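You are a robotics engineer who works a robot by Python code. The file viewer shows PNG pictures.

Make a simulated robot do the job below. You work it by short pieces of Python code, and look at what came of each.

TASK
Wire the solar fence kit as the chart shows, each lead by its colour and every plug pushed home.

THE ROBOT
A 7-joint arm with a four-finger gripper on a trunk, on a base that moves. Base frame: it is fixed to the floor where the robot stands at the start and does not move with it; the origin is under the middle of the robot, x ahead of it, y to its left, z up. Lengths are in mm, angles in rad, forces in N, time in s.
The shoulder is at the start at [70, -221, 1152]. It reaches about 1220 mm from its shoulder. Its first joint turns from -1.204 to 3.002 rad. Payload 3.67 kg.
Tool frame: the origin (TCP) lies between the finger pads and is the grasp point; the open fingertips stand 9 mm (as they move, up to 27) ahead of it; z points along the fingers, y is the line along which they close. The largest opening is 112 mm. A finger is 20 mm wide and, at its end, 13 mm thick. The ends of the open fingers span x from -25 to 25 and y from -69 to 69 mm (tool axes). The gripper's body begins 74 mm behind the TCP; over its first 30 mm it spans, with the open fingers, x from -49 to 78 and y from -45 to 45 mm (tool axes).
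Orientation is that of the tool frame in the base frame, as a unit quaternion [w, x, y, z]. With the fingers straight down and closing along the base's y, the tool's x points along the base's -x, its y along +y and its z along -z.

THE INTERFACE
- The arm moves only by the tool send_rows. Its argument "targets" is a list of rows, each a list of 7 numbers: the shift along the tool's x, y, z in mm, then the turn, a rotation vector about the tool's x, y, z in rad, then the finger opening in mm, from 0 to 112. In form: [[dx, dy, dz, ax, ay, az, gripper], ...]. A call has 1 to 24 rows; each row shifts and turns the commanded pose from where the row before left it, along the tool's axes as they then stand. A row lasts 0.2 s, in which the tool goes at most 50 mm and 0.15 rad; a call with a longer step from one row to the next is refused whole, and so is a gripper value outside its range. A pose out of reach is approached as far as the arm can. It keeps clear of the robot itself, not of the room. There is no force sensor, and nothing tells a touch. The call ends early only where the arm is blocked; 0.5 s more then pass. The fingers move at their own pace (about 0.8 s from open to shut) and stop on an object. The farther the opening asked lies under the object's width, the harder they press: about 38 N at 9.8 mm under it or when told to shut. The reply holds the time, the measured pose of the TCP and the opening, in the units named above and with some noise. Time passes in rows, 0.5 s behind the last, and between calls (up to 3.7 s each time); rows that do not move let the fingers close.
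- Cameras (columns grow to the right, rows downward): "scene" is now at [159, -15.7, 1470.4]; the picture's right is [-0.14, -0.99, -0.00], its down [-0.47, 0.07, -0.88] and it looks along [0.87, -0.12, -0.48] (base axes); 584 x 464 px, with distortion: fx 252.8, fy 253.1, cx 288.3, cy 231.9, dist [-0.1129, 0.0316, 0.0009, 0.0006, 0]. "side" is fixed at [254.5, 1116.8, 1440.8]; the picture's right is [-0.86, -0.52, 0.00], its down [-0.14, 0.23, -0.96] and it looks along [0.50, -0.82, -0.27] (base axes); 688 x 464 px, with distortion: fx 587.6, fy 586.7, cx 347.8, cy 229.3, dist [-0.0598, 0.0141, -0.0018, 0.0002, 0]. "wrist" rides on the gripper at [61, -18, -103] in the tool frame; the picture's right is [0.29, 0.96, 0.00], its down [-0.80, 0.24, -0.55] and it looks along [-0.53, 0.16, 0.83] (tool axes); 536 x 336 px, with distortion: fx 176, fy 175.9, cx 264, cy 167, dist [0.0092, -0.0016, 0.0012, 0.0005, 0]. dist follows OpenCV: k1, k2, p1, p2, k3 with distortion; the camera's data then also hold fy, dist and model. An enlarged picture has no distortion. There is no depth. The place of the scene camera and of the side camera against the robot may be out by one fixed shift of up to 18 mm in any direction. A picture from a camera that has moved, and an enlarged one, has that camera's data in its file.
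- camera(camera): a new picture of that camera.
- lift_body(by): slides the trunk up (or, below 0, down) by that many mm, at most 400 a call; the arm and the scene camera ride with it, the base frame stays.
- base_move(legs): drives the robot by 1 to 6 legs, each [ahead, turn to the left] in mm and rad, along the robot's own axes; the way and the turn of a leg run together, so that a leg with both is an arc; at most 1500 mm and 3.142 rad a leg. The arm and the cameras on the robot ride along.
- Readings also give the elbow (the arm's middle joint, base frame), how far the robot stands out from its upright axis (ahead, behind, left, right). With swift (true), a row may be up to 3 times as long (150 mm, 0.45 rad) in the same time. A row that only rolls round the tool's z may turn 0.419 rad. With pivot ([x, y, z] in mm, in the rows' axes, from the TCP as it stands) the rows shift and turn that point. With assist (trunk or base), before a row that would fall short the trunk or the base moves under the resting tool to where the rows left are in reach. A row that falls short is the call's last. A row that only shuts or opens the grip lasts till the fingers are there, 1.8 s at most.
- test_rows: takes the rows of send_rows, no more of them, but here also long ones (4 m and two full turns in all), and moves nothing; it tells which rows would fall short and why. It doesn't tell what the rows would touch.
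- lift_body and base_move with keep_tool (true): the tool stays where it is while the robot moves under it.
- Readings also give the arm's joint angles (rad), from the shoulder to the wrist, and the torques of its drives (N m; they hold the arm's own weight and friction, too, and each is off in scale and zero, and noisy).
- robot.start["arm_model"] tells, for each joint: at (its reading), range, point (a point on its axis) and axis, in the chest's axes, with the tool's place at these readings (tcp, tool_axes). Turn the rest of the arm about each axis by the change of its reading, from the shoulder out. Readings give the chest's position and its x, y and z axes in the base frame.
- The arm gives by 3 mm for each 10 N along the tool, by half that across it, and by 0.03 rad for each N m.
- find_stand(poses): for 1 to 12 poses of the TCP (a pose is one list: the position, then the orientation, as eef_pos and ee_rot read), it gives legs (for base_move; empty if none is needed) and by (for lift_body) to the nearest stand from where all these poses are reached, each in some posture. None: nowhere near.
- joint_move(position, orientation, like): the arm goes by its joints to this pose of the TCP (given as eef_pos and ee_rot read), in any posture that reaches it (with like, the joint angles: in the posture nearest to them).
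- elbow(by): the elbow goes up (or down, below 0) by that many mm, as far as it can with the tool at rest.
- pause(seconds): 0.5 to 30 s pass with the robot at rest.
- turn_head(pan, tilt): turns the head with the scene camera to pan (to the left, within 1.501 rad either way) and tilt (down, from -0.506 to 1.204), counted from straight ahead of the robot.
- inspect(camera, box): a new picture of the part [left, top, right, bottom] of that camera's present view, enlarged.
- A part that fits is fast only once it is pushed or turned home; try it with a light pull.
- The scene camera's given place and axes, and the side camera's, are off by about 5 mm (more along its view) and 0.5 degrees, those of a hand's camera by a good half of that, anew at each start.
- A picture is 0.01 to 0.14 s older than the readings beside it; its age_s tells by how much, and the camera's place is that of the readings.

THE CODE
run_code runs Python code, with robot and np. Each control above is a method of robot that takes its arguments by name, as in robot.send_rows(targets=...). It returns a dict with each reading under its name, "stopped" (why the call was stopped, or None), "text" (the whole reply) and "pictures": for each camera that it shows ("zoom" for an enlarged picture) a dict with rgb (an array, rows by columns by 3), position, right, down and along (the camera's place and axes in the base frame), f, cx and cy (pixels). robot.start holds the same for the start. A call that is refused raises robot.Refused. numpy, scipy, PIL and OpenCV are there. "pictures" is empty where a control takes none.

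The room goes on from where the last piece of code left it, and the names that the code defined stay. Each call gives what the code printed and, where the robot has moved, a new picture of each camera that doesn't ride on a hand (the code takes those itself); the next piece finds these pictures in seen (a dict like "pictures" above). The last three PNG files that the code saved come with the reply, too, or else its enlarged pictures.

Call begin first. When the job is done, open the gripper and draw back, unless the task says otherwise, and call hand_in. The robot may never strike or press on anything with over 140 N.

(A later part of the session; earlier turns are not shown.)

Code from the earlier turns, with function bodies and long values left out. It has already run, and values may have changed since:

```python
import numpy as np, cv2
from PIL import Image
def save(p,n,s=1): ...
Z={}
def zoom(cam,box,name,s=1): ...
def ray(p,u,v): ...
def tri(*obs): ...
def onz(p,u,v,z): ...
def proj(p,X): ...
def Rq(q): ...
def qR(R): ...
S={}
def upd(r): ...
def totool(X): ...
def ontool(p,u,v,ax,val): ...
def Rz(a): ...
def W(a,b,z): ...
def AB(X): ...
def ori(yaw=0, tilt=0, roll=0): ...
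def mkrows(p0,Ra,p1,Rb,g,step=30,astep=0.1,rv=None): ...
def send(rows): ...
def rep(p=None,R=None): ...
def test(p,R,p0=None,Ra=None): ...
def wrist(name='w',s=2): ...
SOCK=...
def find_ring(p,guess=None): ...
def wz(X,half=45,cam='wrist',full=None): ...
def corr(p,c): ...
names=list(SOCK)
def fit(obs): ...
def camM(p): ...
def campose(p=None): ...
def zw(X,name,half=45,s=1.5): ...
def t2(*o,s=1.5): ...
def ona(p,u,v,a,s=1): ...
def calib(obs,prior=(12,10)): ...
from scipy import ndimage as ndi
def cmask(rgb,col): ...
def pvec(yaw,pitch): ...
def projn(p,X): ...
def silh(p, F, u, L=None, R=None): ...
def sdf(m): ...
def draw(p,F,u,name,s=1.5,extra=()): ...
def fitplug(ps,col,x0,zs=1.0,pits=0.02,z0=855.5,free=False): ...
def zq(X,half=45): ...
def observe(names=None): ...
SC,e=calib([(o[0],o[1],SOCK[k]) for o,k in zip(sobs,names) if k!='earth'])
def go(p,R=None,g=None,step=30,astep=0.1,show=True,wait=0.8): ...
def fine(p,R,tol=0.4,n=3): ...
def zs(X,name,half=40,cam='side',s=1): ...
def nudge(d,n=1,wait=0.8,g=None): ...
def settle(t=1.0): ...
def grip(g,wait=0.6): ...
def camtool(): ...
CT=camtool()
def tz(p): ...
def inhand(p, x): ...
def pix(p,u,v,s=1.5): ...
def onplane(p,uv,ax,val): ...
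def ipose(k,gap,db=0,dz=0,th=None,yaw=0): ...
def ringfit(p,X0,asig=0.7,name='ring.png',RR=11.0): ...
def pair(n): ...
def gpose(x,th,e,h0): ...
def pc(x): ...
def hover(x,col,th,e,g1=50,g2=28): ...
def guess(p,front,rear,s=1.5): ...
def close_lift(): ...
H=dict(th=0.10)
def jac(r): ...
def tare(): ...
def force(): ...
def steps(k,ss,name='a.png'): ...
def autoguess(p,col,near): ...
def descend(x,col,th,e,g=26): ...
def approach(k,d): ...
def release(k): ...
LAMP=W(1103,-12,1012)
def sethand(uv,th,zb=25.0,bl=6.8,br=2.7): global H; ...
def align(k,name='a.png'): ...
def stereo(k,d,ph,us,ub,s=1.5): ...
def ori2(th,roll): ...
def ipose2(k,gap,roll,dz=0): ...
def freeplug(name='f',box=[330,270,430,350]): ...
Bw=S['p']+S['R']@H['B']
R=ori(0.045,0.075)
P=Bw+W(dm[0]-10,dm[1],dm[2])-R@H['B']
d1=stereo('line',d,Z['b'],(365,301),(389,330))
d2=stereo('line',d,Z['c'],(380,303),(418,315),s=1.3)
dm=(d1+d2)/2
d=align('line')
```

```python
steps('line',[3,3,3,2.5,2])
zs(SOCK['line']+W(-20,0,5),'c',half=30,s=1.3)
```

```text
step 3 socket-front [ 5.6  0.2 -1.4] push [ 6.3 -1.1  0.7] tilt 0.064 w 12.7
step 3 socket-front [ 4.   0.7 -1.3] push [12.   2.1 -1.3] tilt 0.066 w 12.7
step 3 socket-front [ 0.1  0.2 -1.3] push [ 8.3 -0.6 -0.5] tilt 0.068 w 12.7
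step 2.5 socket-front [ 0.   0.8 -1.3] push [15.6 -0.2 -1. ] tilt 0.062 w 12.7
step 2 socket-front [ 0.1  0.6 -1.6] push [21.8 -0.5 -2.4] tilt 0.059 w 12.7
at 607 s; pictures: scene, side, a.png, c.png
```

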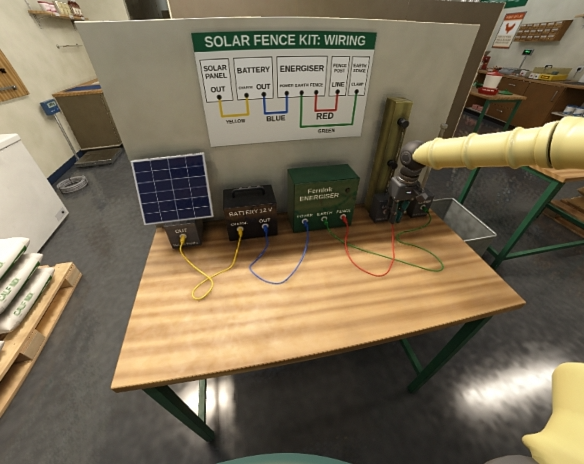

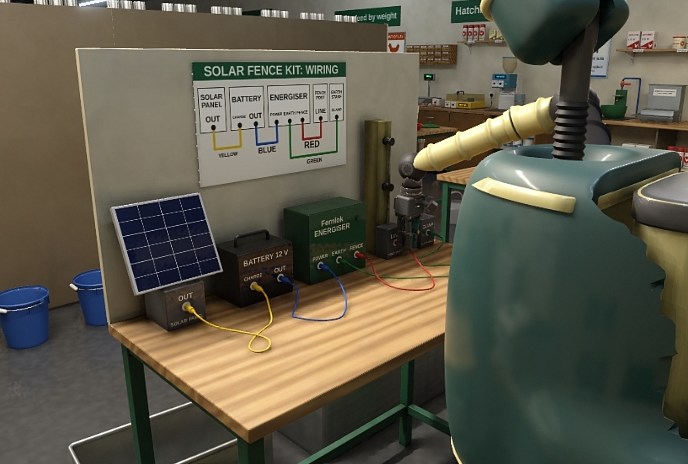

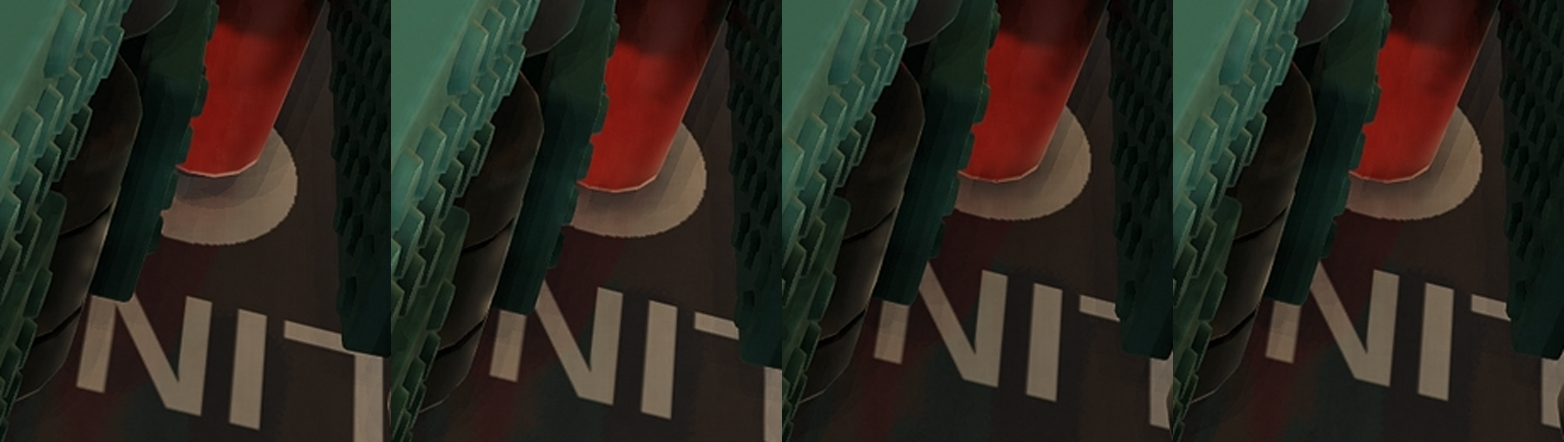

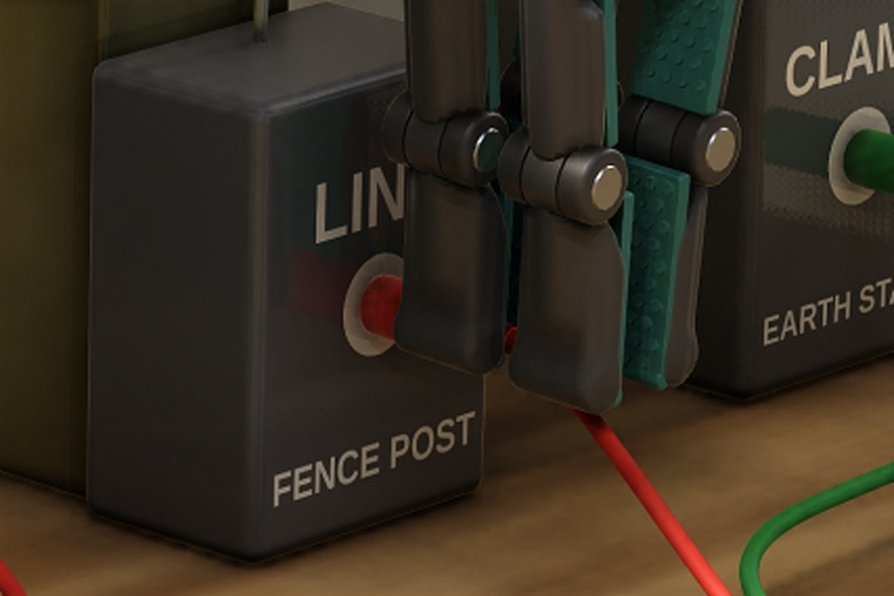

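```python
steps('line',[-7,-2,2],'d.png')
release('line')
go(W(900,-170,1120),ori(0,0.07),g=60)
go(W(830,-150,1200),ori(0,0.0),g=112)
settle(3)
full=corr(robot.camera(camera='side')['pictures']['side'],SC)
tiles=[]
for k in names:
    p=corr(wz(SOCK[k]+W(-10,0,0),half=30,cam='side',full=full),SC); u,v=projn(p,SOCK[k]+W(-10,0,5)).astype(int)
    tiles.append(cv2.resize(p['rgb'][v-100:v+100,u-110:u+110],None,fx=1.7,fy=1.7,interpolation=cv2.INTER_CUBIC))
Image.fromarray(np.vstack([np.hstack(tiles[:4]),np.hstack(tiles[4:])])).save('a.png')
zoom('scene',[125,20,470,320],'b',1.8)
```

```text
step -7 socket-front [ 0.2  0.5 -1.6] push [-3.6 -1.9  2.1] tilt 0.072 w 12.7
step -2 socket-front [ 0.2  0.7 -1.1] push [-8.  -1.1  2.1] tilt 0.075 w 12.7
step 2 socket-front [ 0.1  0.2 -0.7] push [-1.7  1.   1.1] tilt 0.073 w 12.7
w 29.7
moved [-6.3 -0.5  4.3] tcp [1054.2 -184.4  925.4] enc [1054.1 -184.6  925.5] w 29.7 tq [35.75, -20.86, 14.63, -7.88, -0.51, 0.17, 0.27]
moved [-8.9  0.1 20.3] tcp [1045.4 -184.3  945.7] enc [1044.8 -184.1  945.8] w 29.7 tq [34.61, -22.11, 14.94, -7.57, -0.53, 0.27, 0.31]
moved [-40.    0.2  61. ] tcp [1005.4 -184.1 1006.7] enc [1005.6 -184.4 1007.2] w 29.7 tq [30.89, -26.05, 15.66, -7.78, -0.52, 0.25, 0.25]
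tcp [ 899.2 -168.8 1120.3] w 60.0 err [-0.8  1.2  0.3] rot(mrad) [-1.9 -5.2 -2.8] q [2.82, 1.25, 0.49, 1.91, -1.28, -1.54, 0.48]
tcp [ 829.4 -150.2 1200.7] w 111.9 err [-0.6 -0.2  0.7] rot(mrad) [-1.6  1.4 -2.5] q [2.77, 1.35, 0.8, 1.96, -1.21, -1.87, 0.58]
at 626 s; pictures: scene, side, d.png, a.png, b.png
```

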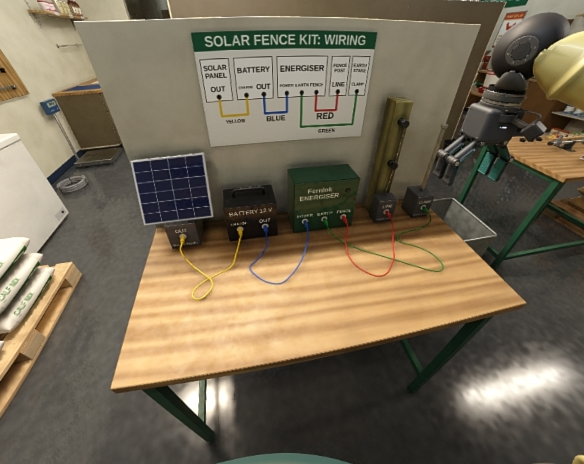

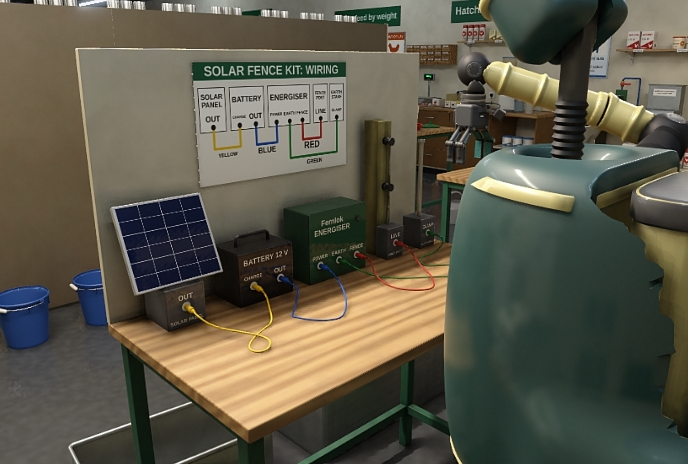

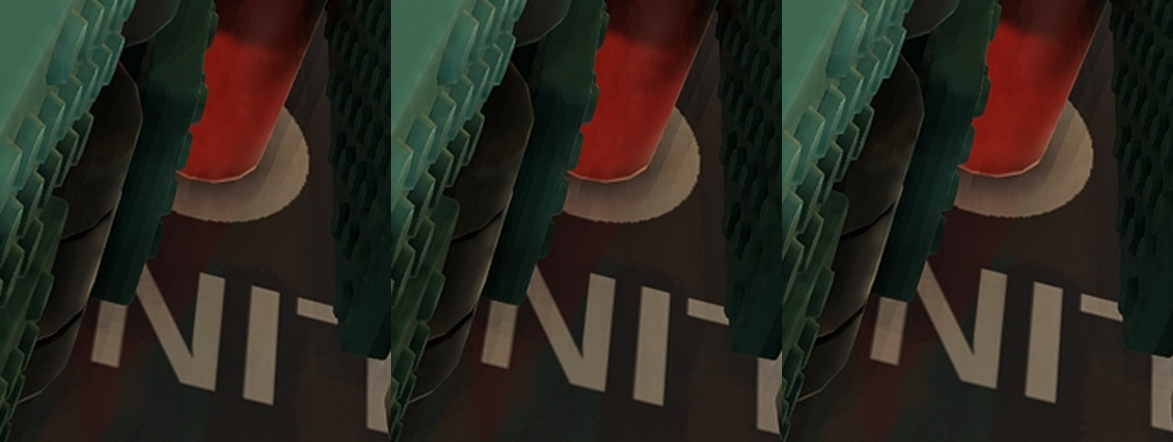

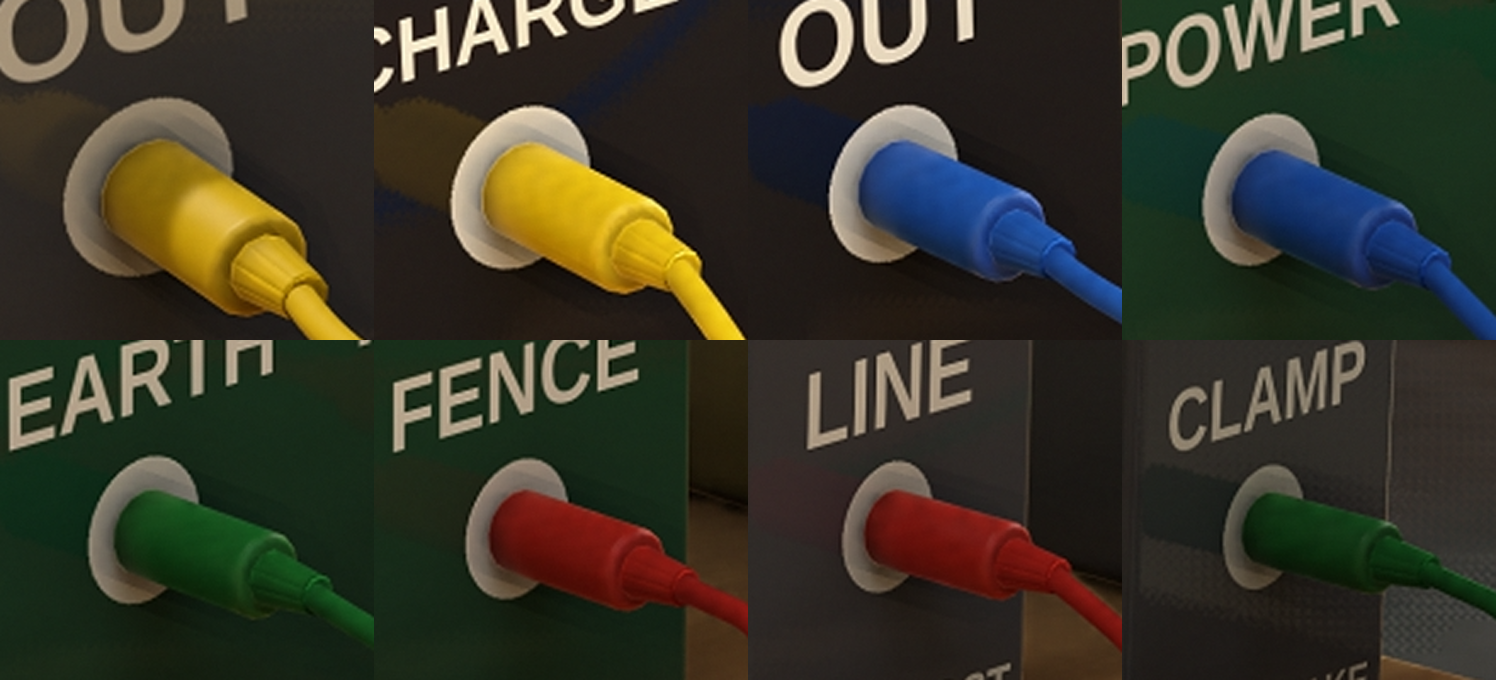

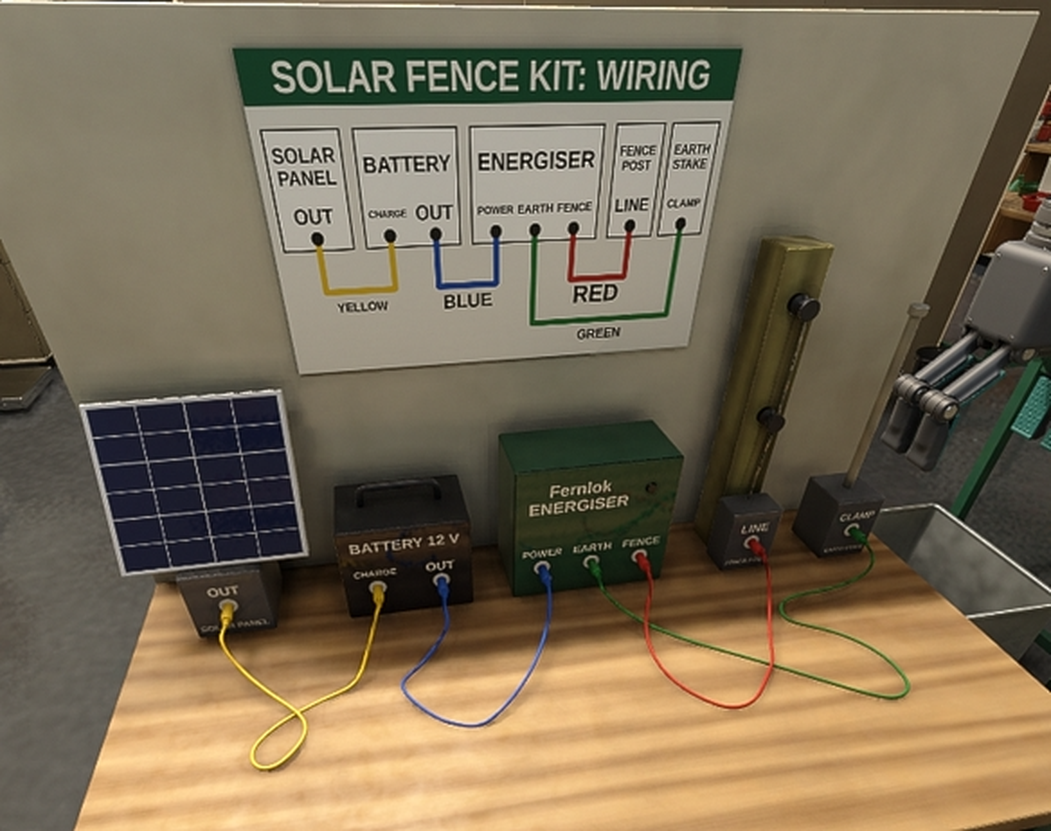

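```python
cols=dict(sol='y',chg='y',bout='b',pow='b',earth='g',fence='r',line='r',clamp='g')
tiles=[]
for k in names:
    p=corr(wz(SOCK[k]+W(-10,0,0),half=30,cam='side',full=full),SC)
    X,im,n,r=ringfit(p,SOCK[k],asig=0.05)
    f=cv2.GaussianBlur(p['rgb'].astype(np.float32),(0,0),0.7); sat=1-f.min(2)/(f.max(2)+1)
    u=pvec(0,0); v=p['position']-X; e1=v-(v@u)*u; e1/=np.linalg.norm(e1); e2=np.cross(u,e1)
    gs=np.linspace(-2.5,4,66)
    prof=np.array([np.mean([ndi.map_coordinates(sat,projn(p,X-g*u+6.4*(np.cos(t)*e1+np.sin(t)*e2))[::-1,None],order=1)[0] for t in np.linspace(-0.6,0.6,9)]) for g in gs])
    mid=(prof[:8].mean()+prof[-8:].mean())/2; print(k,'gap about %.1f mm'%gs[np.argmax(prof>mid)],'(ring pts %d)'%n)
ls=[]
for i in range(5):
    upd(robot.pause(seconds=0.7)); p=wz(LAMP,half=20,cam='scene'); ls.append(p['rgb'][130:330,190:390])
Image.fromarray(np.hstack(ls)).save('a.png')
print(S['r']['text'])
```

```text
sol gap about 1.1 mm (ring pts 81)
chg gap about 0.7 mm (ring pts 82)
bout gap about 0.9 mm (ring pts 83)
pow gap about 1.3 mm (ring pts 80)
earth gap about 0.8 mm (ring pts 79)
fence gap about 0.5 mm (ring pts 83)
line gap about 0.6 mm (ring pts 82)
clamp gap about 0.6 mm (ring pts 85)
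clock: 629.7
eef_pos: [763.0, -357.8, 1200.9]
ee_rot: [-0.001, 0.131, 0.991, -0.001]
width: 111.9
joint angles: [2.77, 1.351, 0.798, 1.963, -1.208, -1.866, 0.579]
joint torques: [18.67, -31.78, 15.3, -5.86, -0.46, 0.11, 0.31]
elbow: [321.4, -468.0, 1271.6]
trunk travel left (down, up): [-600.0, 240.0]
robot x, y, heading: [361.2, 268.3, -0.254]
stands out: [608.0, 280.0, 300.0, 812.0]
chest position: [360.1, 267.1, 1151.5]
chest axes: [[0.9682, -0.2502, -0.0002], [0.2502, 0.9682, 0.0008], [0.0, -0.0008, 1.0]]
head pan, tilt: [-0.201, 0.7]
at 630 s; pictures: scene, side, a.png
```

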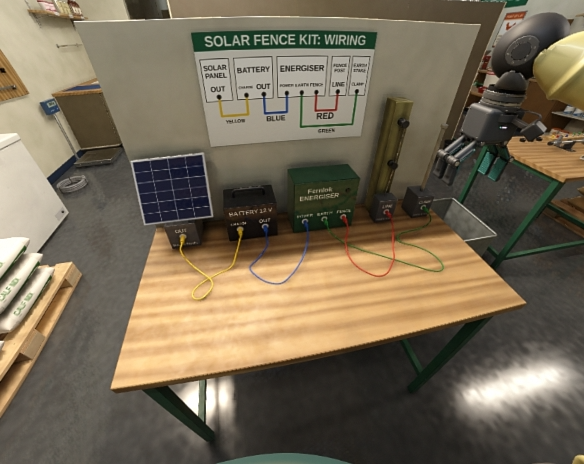

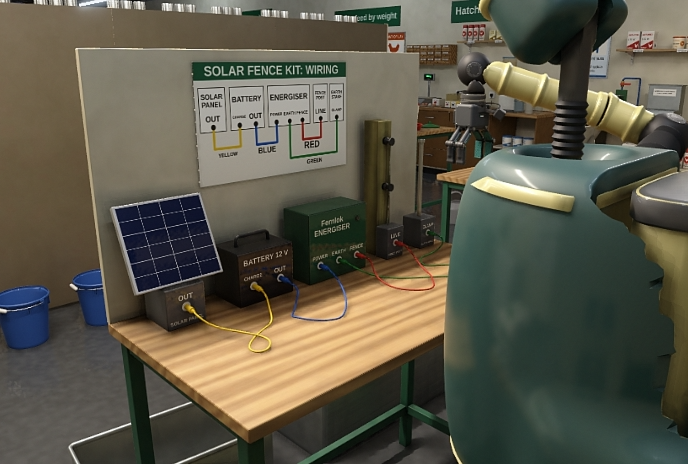

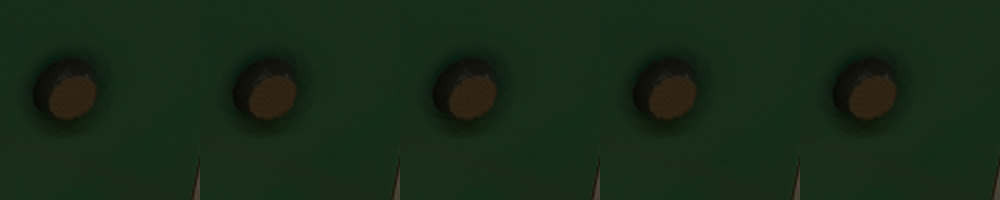

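```python
def gapof(p,k):
    X,im,n,r=ringfit(p,SOCK[k],asig=0.5)
    f=cv2.GaussianBlur(p['rgb'].astype(np.float32),(0,0),0.6)
    u=pvec(0,0); v=p['position']-X; e1=v-(v@u)*u; e1/=np.linalg.norm(e1); e2=np.cross(u,e1)
    gs=np.linspace(-2,3,101)
    prof=np.array([np.mean([[ndi.map_coordinates(f[...,c],projn(p,X-g*u+6.4*(np.cos(t)*e1+np.sin(t)*e2))[::-1,None],order=1)[0] for c in range(3)] for t in np.linspace(-0.5,0.5,9)],0) for g in gs])
    ax=prof[-10:].mean(0)-prof[:10].mean(0); s=(prof-prof[:10].mean(0))@ax/(ax@ax)
    print(k,'gap %.2f'%gs[np.argmax(s>0.5)],'ring pts',n,'res %.2f'%r)
    q=projn(p,X-8*u).astype(int); return cv2.resize(p['rgb'][max(q[1]-105,0):q[1]+105,q[0]-110:q[0]+110],(400,380),interpolation=cv2.INTER_CUBIC)
settle(0.5)
go(W(930,-100,1050),ori(0,0.07),g=90)
tiles={}
for k in ['line','fence','earth','pow','bout','chg','sol']:
    b=AB(SOCK[k])[1]
    go(W(1040,b,965),ori(0,0.1),show=False,wait=1.2)
    tiles[k]=gapof(zq(SOCK[k]+W(-8,0,0)),k)
t=list(tiles.values())+[np.zeros_like(tiles['pow'])]
Image.fromarray(np.vstack([np.hstack(t[:4]),np.hstack(t[4:])])).save('a.png')
```

```text
tcp [ 929.8 -100.3 1049.1] w 90.6 err [-0.2 -0.3 -0.9] rot(mrad) [-0.5  3.5  4.9] q [2.48, 1.21, 0.73, 1.96, -1.34, -1.44, 0.61]
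line gap -0.30 ring pts 82 res 0.03
fence gap -0.50 ring pts 86 res 0.03
earth gap -0.50 ring pts 89 res 0.03
pow gap -0.35 ring pts 90 res 0.03
bout gap -0.55 ring pts 90 res 0.03
chg gap -0.60 ring pts 66 res 0.04
sol gap -0.65 ring pts 10 res 0.01
at 652 s; pictures: scene, side, a.png
```

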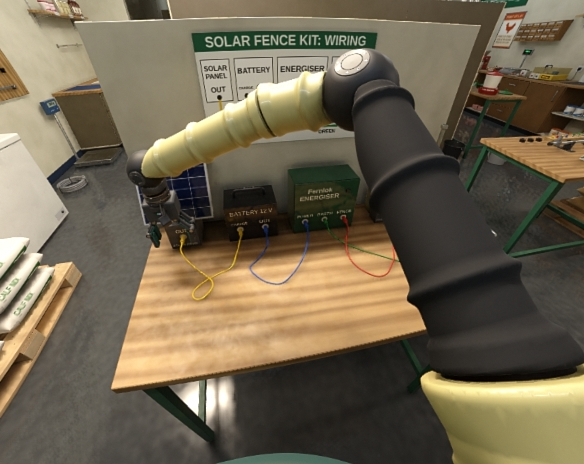

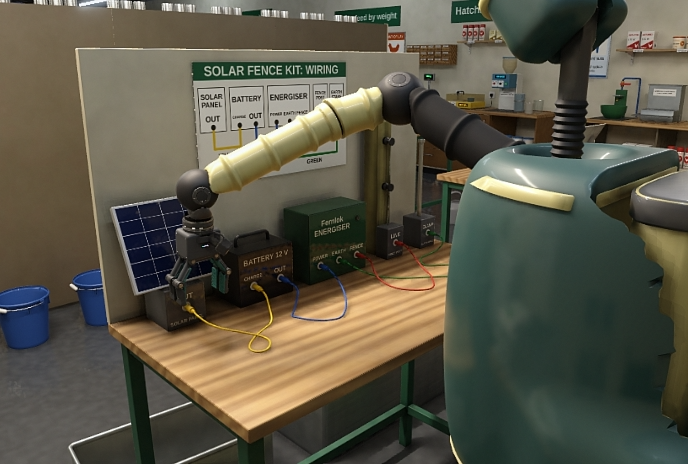

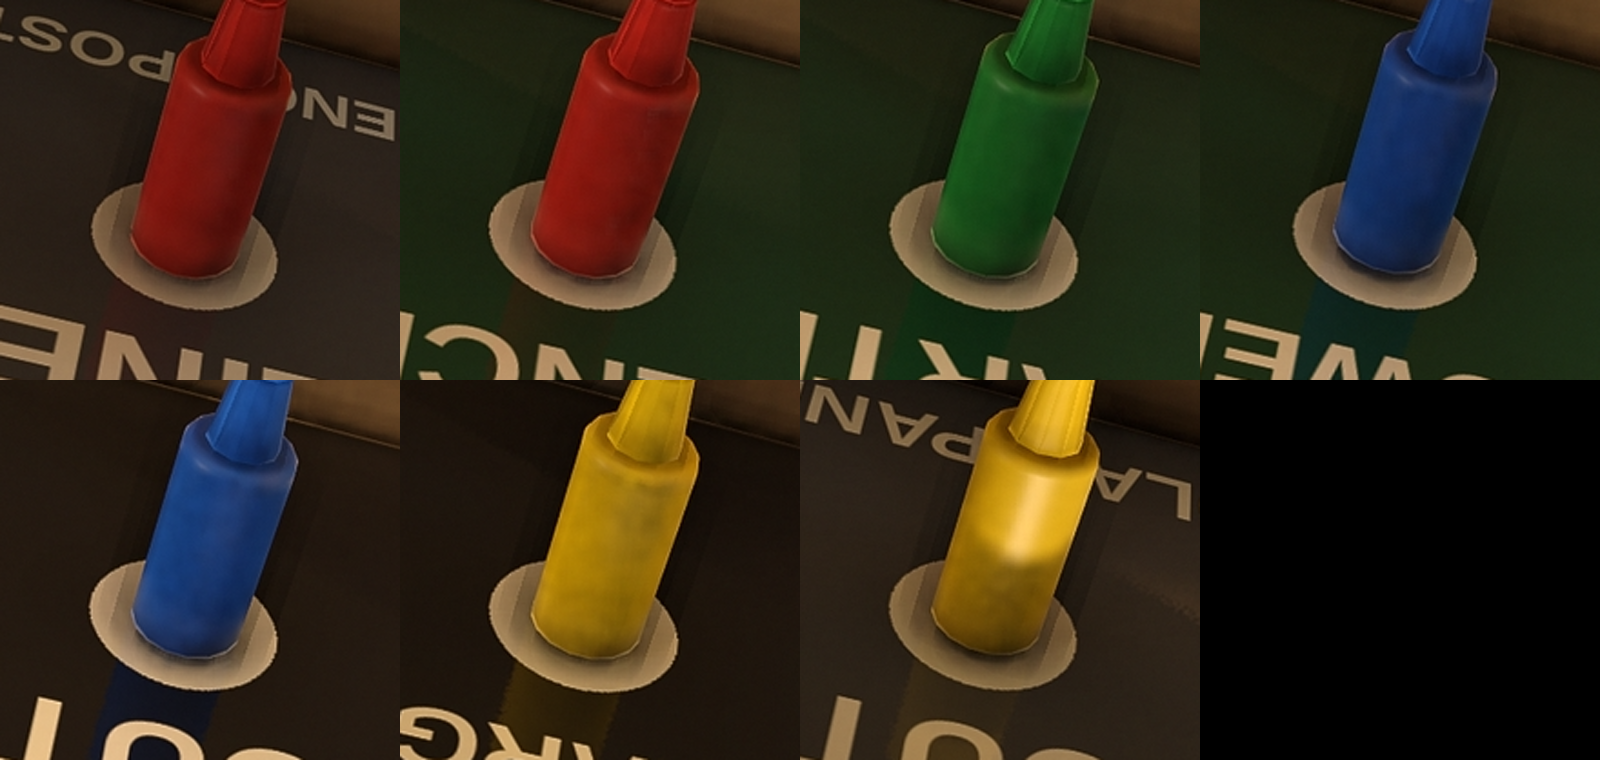

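```python
def repress(k):
    global H
    H=dict(th=0.3,br=2,F=np.array([-34,1.3,18.]),B=np.array([-41,1.3,20.]))
    P,R=ipose(k,0)
    go(P+W(-12,0,45),R,g=34,step=15)
    go(P+W(-4,0,18),R,step=8,wait=1.2)
    p=zq(SOCK[k]+W(-8,0,0)); X,im,n,r=ringfit(p,SOCK[k],asig=0.5)
    M=camM(p)@camM(CT).T; Fw=p['position']+M@(H['F']-CT['position']); d=AB(X-Fw); print('offset',d,n)
    Image.fromarray(im).save('b.png')
    if n<30 or abs(d[1])>4: print('check'); return
    nudge(d,n=3,wait=1.2); tare(); grip(20); grip(0); print('side load',force())
    steps(k,[2.5,2.5,2,1.5],'a.png')
repress('sol')
```

```text
tcp [1056.6  537.2  951.9] w 33.5 err [-1.6  0.5  0.3] rot(mrad) [2.2 1.  0.8] q [2.07, 0.03, 0.95, 1.57, -1.32, -0.97, 1.4]
tcp [1067.   536.6  923.8] w 33.5 err [ 0.8 -0.1 -0.8] rot(mrad) [1.8 0.8 1.6] q [2.04, 0.02, 0.93, 1.55, -1.35, -0.95, 1.41]
Traceback (most recent call last):
  File "code99", line 13, in <module>
    repress('sol')
    ~~~~~~~^^^^^^^
  File "code99", line 7, in repress
    p=zq(SOCK[k]+W(-8,0,0)); X,im,n,r=ringfit(p,SOCK[k],asig=0.5)
                                      ~~~~~~~^^^^^^^^^^^^^^^^^^^^
  File "code28", line 21, in ringfit
    rays=[ray(p,*q) for q in pts]; o=AB(rays[0][0]); D=np.array([AB(d) for _,d in rays])
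                                        ~~~~^^^
IndexError: list index out of range
at 656 s; pictures: scene, side, 1722_zoom.png
```

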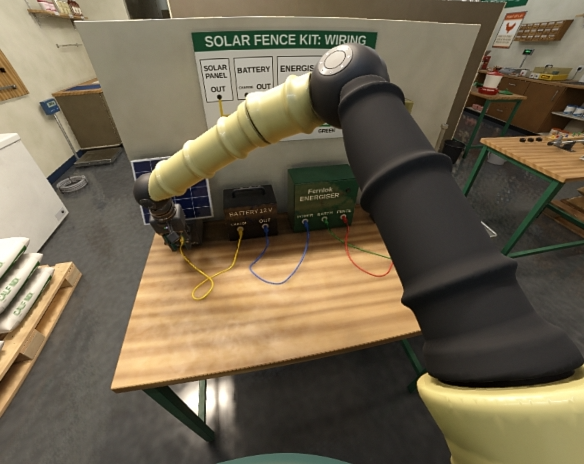

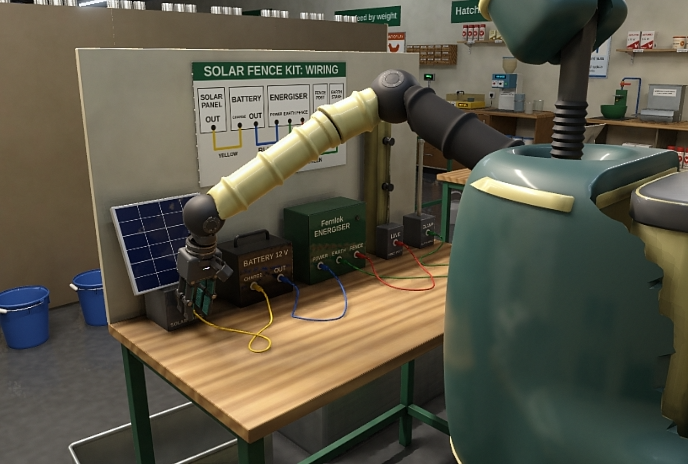

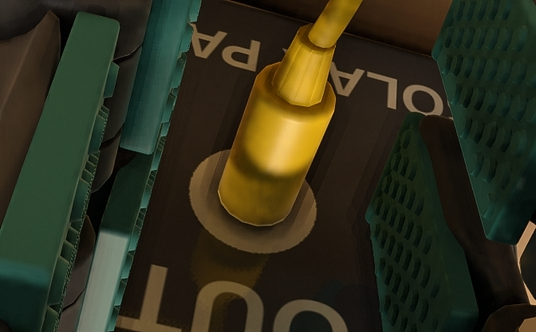

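```python
def repress2(k,X):
    p=Z['rp']; M=camM(p)@camM(CT).T; Fw=p['position']+M@(H['F']-CT['position']); d=AB(X-Fw); print('offset',d,'vs map',AB(X-SOCK[k]))
    if abs(d[1])>4 or np.linalg.norm(X-SOCK[k])>4: print('check'); return False
    nudge(d,n=3,wait=1.2); tare(); grip(20); grip(0); print('side load',force())
    steps(k,[2.5,2.5,2,1.5],'a.png'); return True
p=zq(SOCK['sol']+W(-8,0,0)); Z['rp']=p; save(p,'b.png')
repress2('sol',W(*ona(p,253.5,201,AB(SOCK['sol'])[0])))
```

```text
offset [  2.3  -0.3 -15.6] vs map [ 0.  -0.4  0.7]
moved [  1.6  -0.3 -16.5] tcp [1068.6  536.3  907.3] enc [1067.7  536.6  906.8] w 33.5 tq [46.74, 8.02, 12.84, -9.51, -0.87, 0.29, 0.3]
w 19.7
w 12.5
side load [ 0.4 -0.7  1.2]
step 2.5 socket-front [ 1.1  0.3 -1.1] push [ 5.6 -0.5  0.2] tilt 0.295 w 12.5
step 2.5 socket-front [ 1.1 -0.1 -0.7] push [11.4  1.4  0.6] tilt 0.293 w 12.5
step 2 socket-front [ 1.6 -0.  -1. ] push [19.1  1.4  0.8] tilt 0.288 w 12.5
step 1.5 socket-front [ 1.  -0.3 -0.6] push [22.1  1.5  0.1] tilt 0.286 w 12.5
at 666 s; pictures: scene, side, b.png, a.png
```

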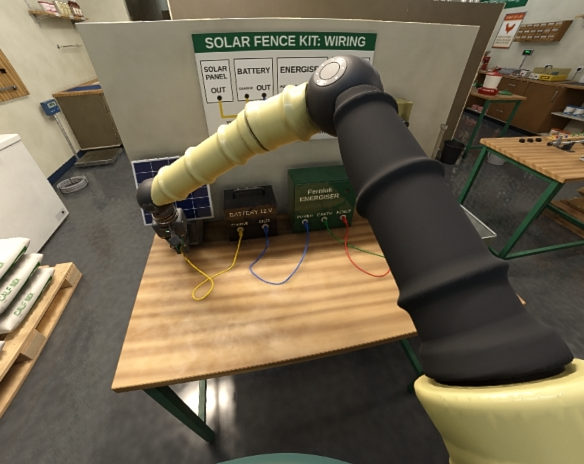

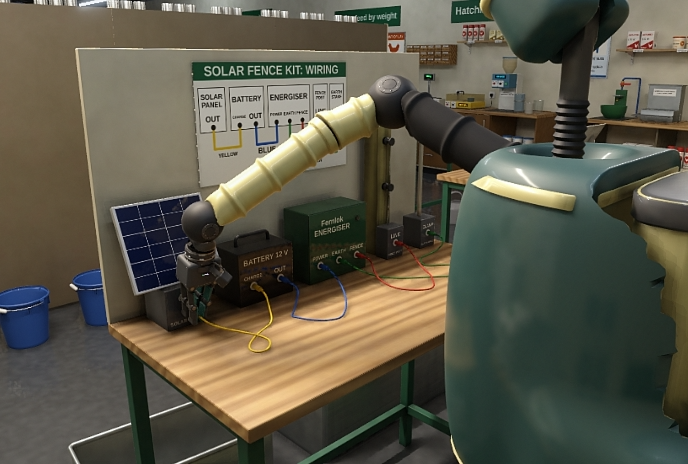

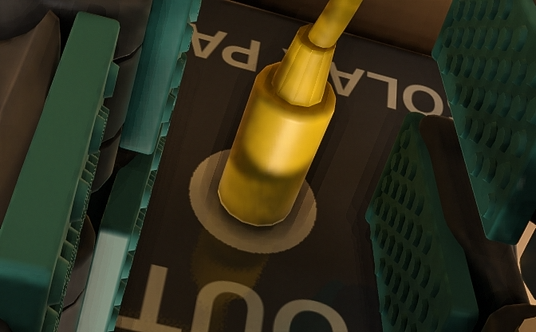

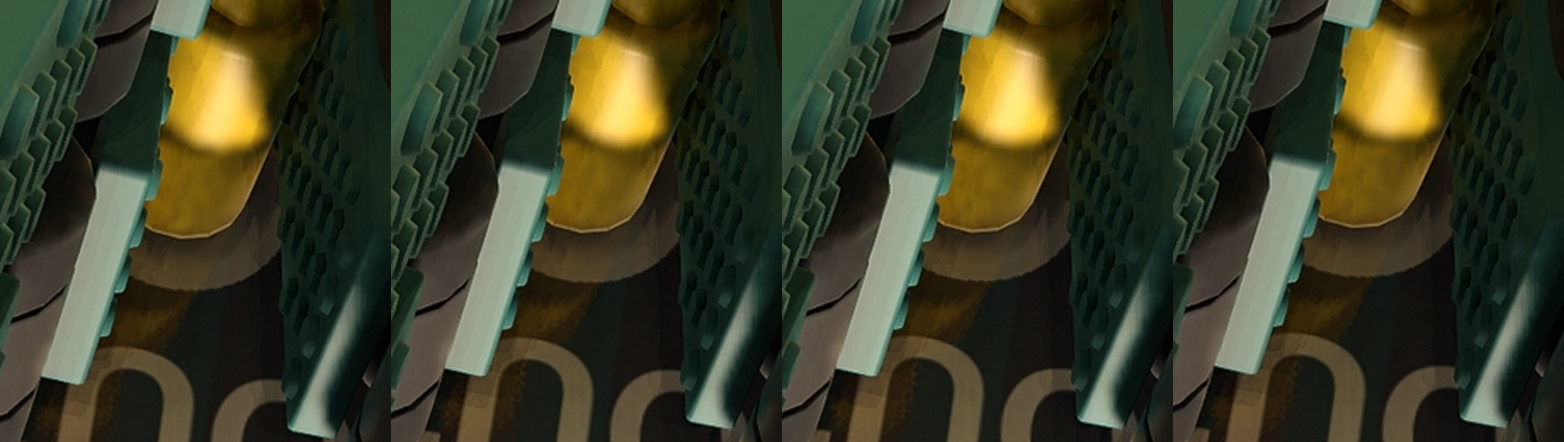

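```python
steps('sol',[-7.5],'d.png')
release('sol')
go(W(990,330,1020),ori(0,0.3),g=34)
go(W(1010,127,1000),ori(0,0.3))
P,R=ipose('pow',0)
go(P+W(-12,0,45),R,g=34,step=15)
go(P+W(-4,0,18),R,step=8,wait=1.2)
p=zq(SOCK['pow']+W(-8,0,0)); Z['rp']=p; save(p,'b.png')
try:
    Xp,im,n,r=ringfit(p,SOCK['pow'],asig=0.5); print(AB(Xp-SOCK['pow']),n); Image.fromarray(im).save('b.png')
except Exception as ex: print(ex)
```

```text
step -7.5 socket-front [ 1.4 -0.5 -1.1] push [ 2.8 -0.4  0.1] tilt 0.295 w 12.5
w 30.1
moved [-8.1 -0.6  3. ] tcp [1062.6  536.   911.1] enc [1062.3  535.1  910.7] w 30.1 tq [46.62, 7.16, 12.67, -9.26, -0.85, 0.21, 0.26]
moved [-8.7 -0.7 20.9] tcp [1053.9  535.3  932. ] enc [1054.   535.6  932.1] w 30.1 tq [46.18, 7.3, 12.66, -9.39, -0.96, 0.18, 0.26]
moved [-40.8   2.5  61. ] tcp [1013.1  537.8  993. ] enc [1013.2  538.1  993.2] w 30.1 tq [43.53, 8.34, 12.78, -10.0, -0.95, 0.2, 0.27]
tcp [ 989.9  329.7 1019.3] w 34.2 err [-0.1 -0.3 -0.7] rot(mrad) [-4.4 -5.1 -5.4] q [2.29, 0.42, 0.87, 1.98, -1.38, -0.96, 1.38]
tcp [1009.5  126.1  999.5] w 34.2 err [-0.5 -0.9 -0.5] rot(mrad) [ 1.3 -2.8  3.2] q [2.34, 0.76, 0.71, 2.02, -1.47, -0.96, 1.08]
tcp [1058.4  126.   952.8] w 34.2 err [ 0.9 -0.4  1.6] rot(mrad) [ 0.9 -0.3  2.7] q [2.22, 0.7, 0.71, 1.9, -1.49, -0.9, 1.05]
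tcp [1065.9  126.4  924.1] w 34.2 err [ 0.4 -0.  -0. ] rot(mrad) [-0.4  0.3 -5.2] q [2.18, 0.69, 0.7, 1.88, -1.52, -0.87, 1.08]
[ 0.1 -0.9  0.5] 84
at 685 s; pictures: scene, side, d.png, b.png
```

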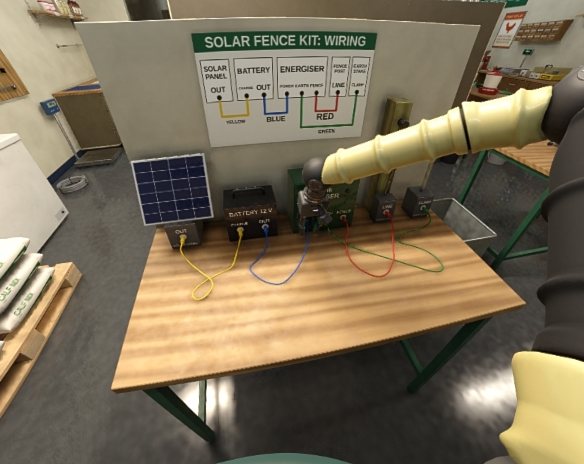

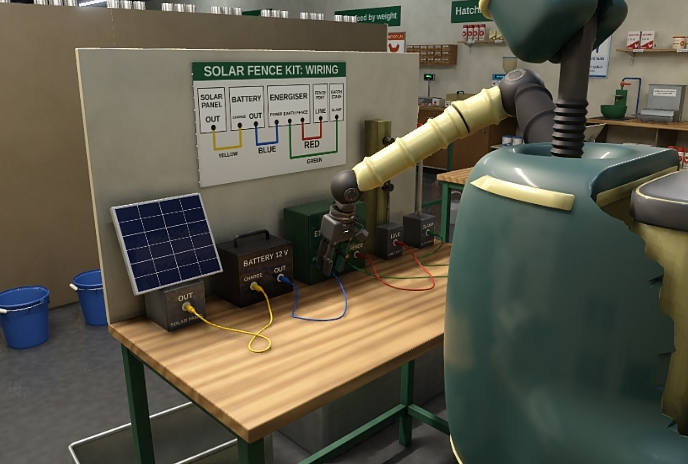

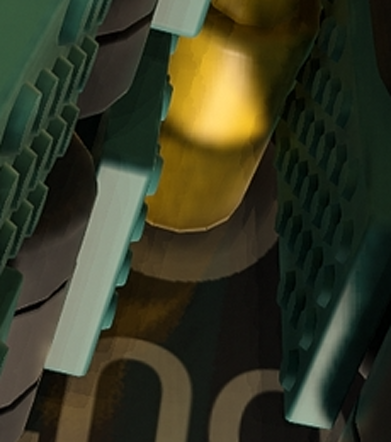

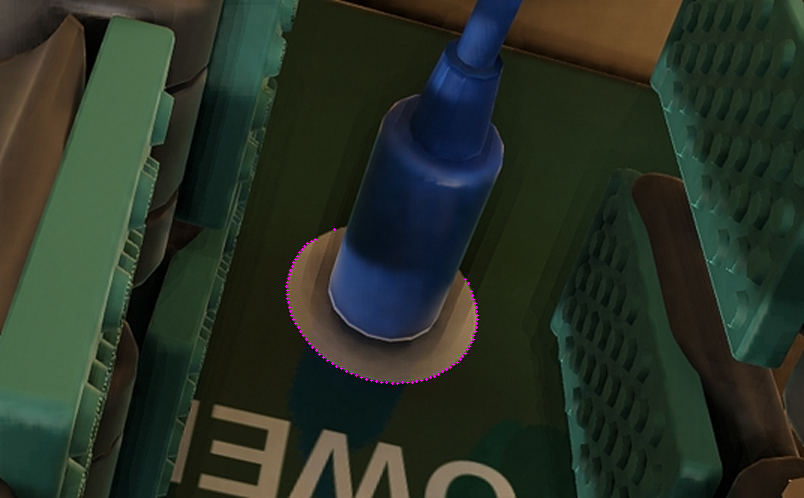

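```python
repress2('pow',Xp)
```

```text
offset [  3.9   0.1 -17. ] vs map [ 0.1 -0.9  0.5]
moved [  4.1   0.5 -18.6] tcp [1070.   126.9  905.5] enc [1069.8  127.4  906.1] w 34.2 tq [41.19, -7.7, 14.59, -6.68, -0.79, 0.34, 0.22]
w 20.0
w 12.4
side load [1.2 1.2 0.9]
step 2.5 socket-front [-1.4 -0.2  0.4] push [ 8.5  2.7 -0.6] tilt 0.294 w 12.4
step 2.5 socket-front [-1.3 -1.   0.7] push [13.9  0.4 -0.3] tilt 0.291 w 12.4
step 2 socket-front [-0.8 -0.6  1.2] push [21.   2.7 -0.4] tilt 0.287 w 12.4
step 1.5 socket-front [-0.8 -0.6  1.1] push [23.6  1.9 -0.2] tilt 0.286 w 12.4
at 696 s; pictures: scene, side, a.png
```

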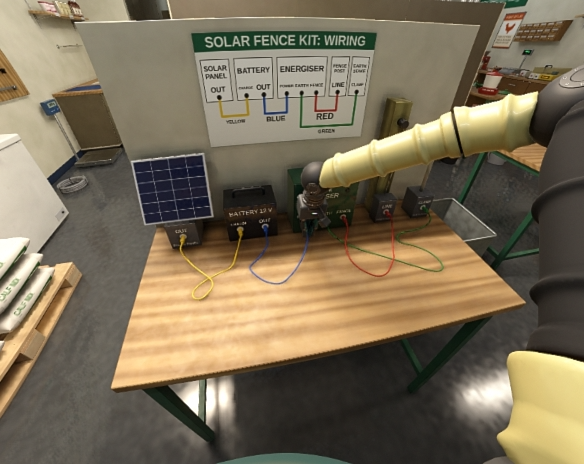

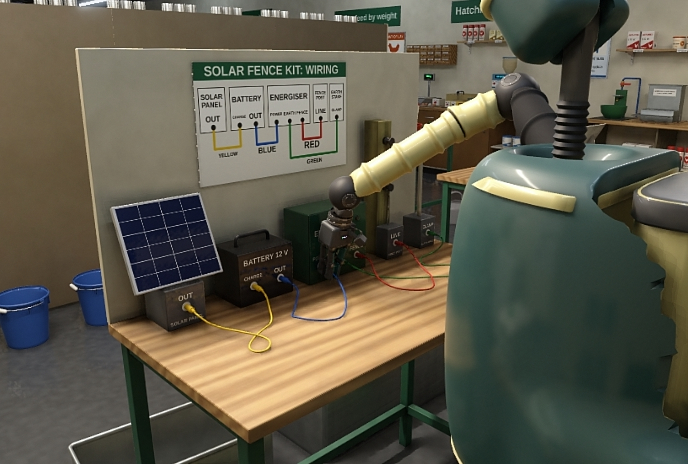

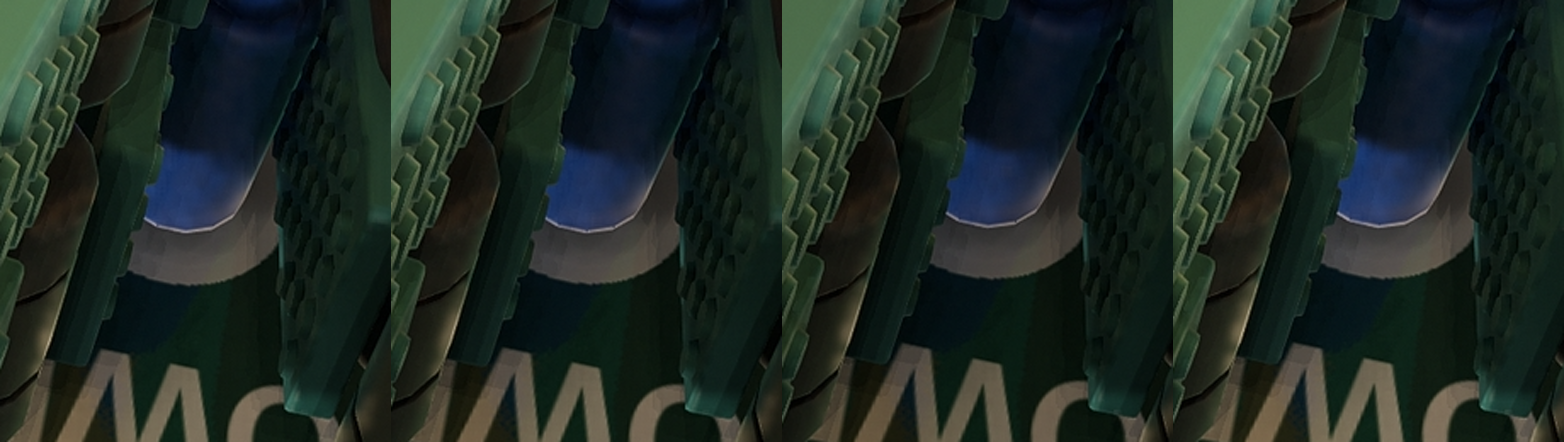

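```python
steps('pow',[-8],'d.png')
release('pow')
go(W(900,0,1100),ori(0,0.1),g=60)
go(W(820,-130,1200),ori(0,0.0),g=112)
settle(3)
full=corr(robot.camera(camera='side')['pictures']['side'],SC)
tiles=[]
for k in names:
    p=corr(wz(SOCK[k]+W(-10,0,0),half=30,cam='side',full=full),SC); u,v=projn(p,SOCK[k]+W(-10,0,5)).astype(int)
    tiles.append(cv2.resize(p['rgb'][v-100:v+100,u-110:u+110],None,fx=1.7,fy=1.7,interpolation=cv2.INTER_CUBIC))
Image.fromarray(np.vstack([np.hstack(tiles[:4]),np.hstack(tiles[4:])])).save('a.png')
zoom('scene',[125,20,470,320],'b',1.8)
```

```text
step -8 socket-front [-0.5 -0.4  0.9] push [ 2.  -0.8 -0.9] tilt 0.293 w 12.4
w 29.8
moved [-7.2  0.7  4.5] tcp [1062.3  127.3  908.8] enc [1061.6  127.6  908.4] w 29.8 tq [40.5, -8.09, 14.45, -6.66, -0.83, 0.33, 0.25]
moved [-8.9  0.4 20.7] tcp [1053.4  127.6  929.5] enc [1053.8  127.4  929.4] w 29.8 tq [39.3, -8.54, 14.55, -6.77, -0.84, 0.37, 0.28]
moved [-38.9  -1.   59.4] tcp [1014.5  126.7  989. ] enc [1014.5  127.1  989.1] w 29.8 tq [36.33, -10.82, 14.55, -7.47, -0.82, 0.34, 0.32]
tcp [ 898.8    1.9 1101. ] w 59.9 err [-1.2  1.9  1. ] rot(mrad) [ 0.7 -4.9 -2. ] q [2.64, 1.05, 0.65, 2.09, -1.22, -1.35, 0.8]
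tcp [ 818.6 -130.7 1199.3] w 112.2 err [-1.4 -0.7 -0.7] rot(mrad) [-1.9  2.  -0. ] q [2.77, 1.35, 0.81, 2.01, -1.19, -1.86, 0.63]
at 712 s; pictures: scene, side, d.png, a.png, b.png
```

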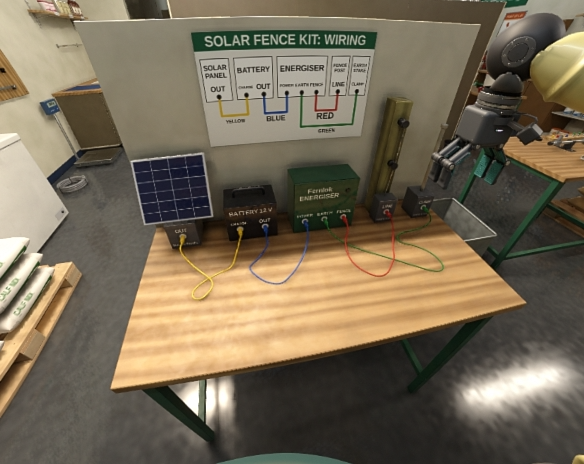

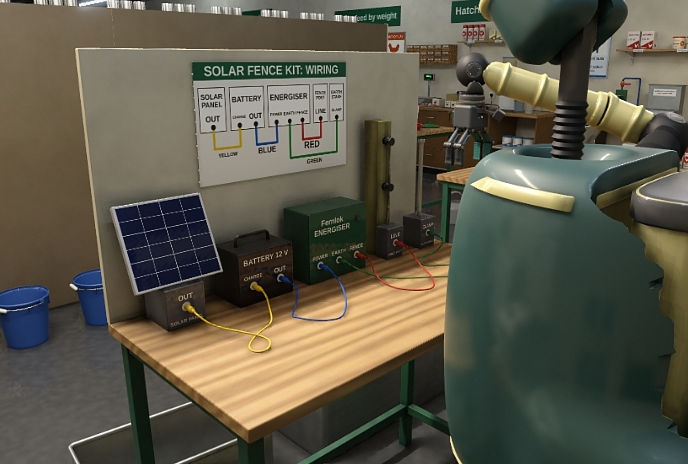

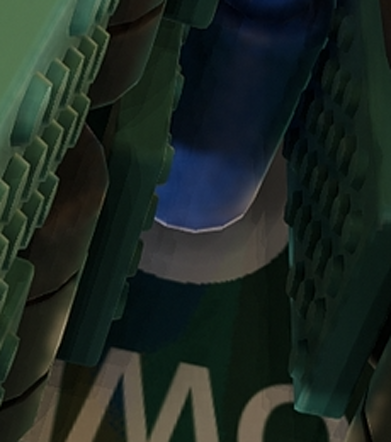

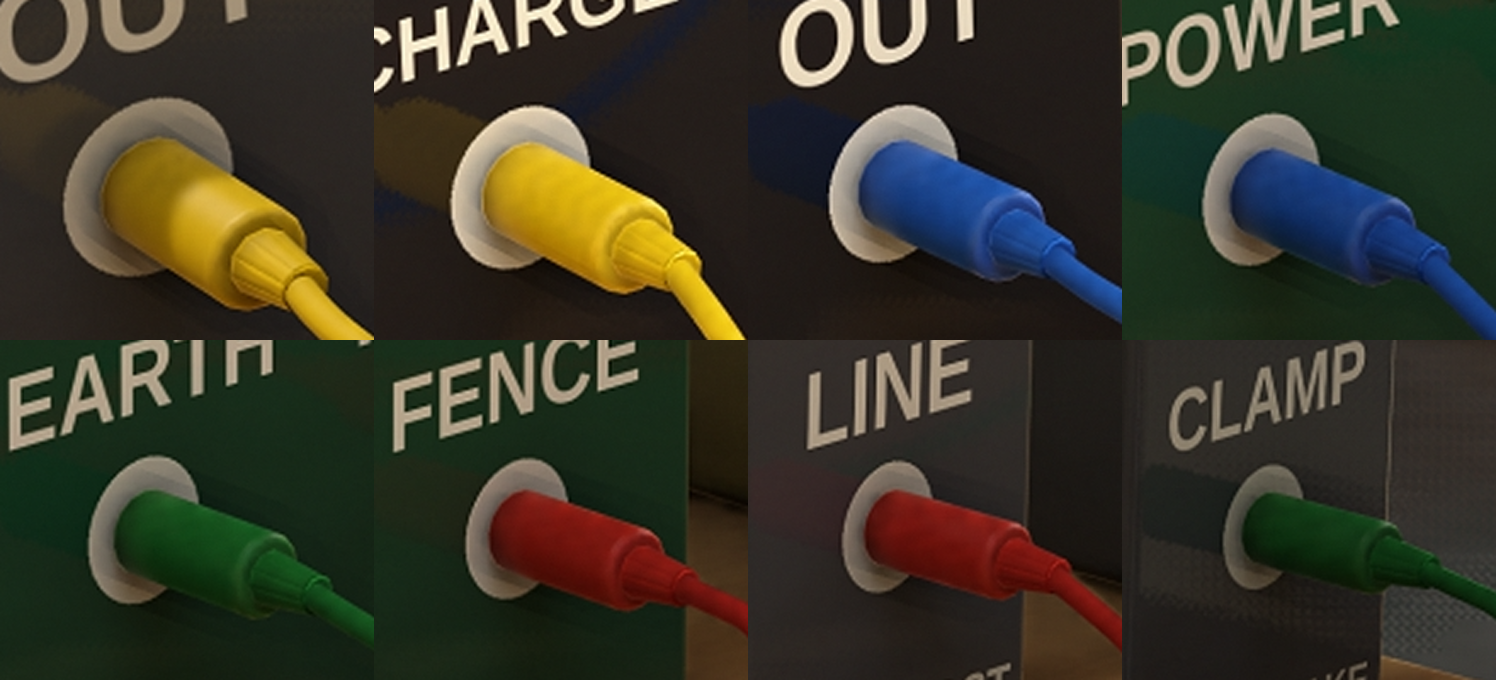

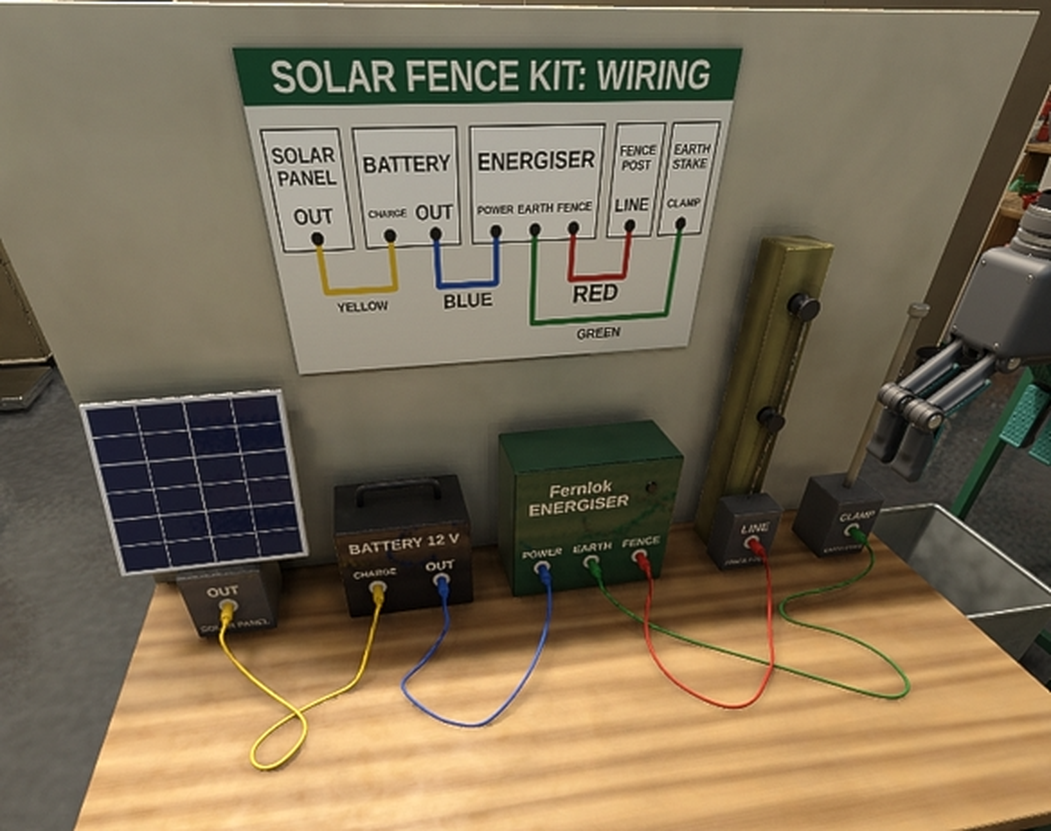

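Request:
hand_in()

```text
Handed in.
```

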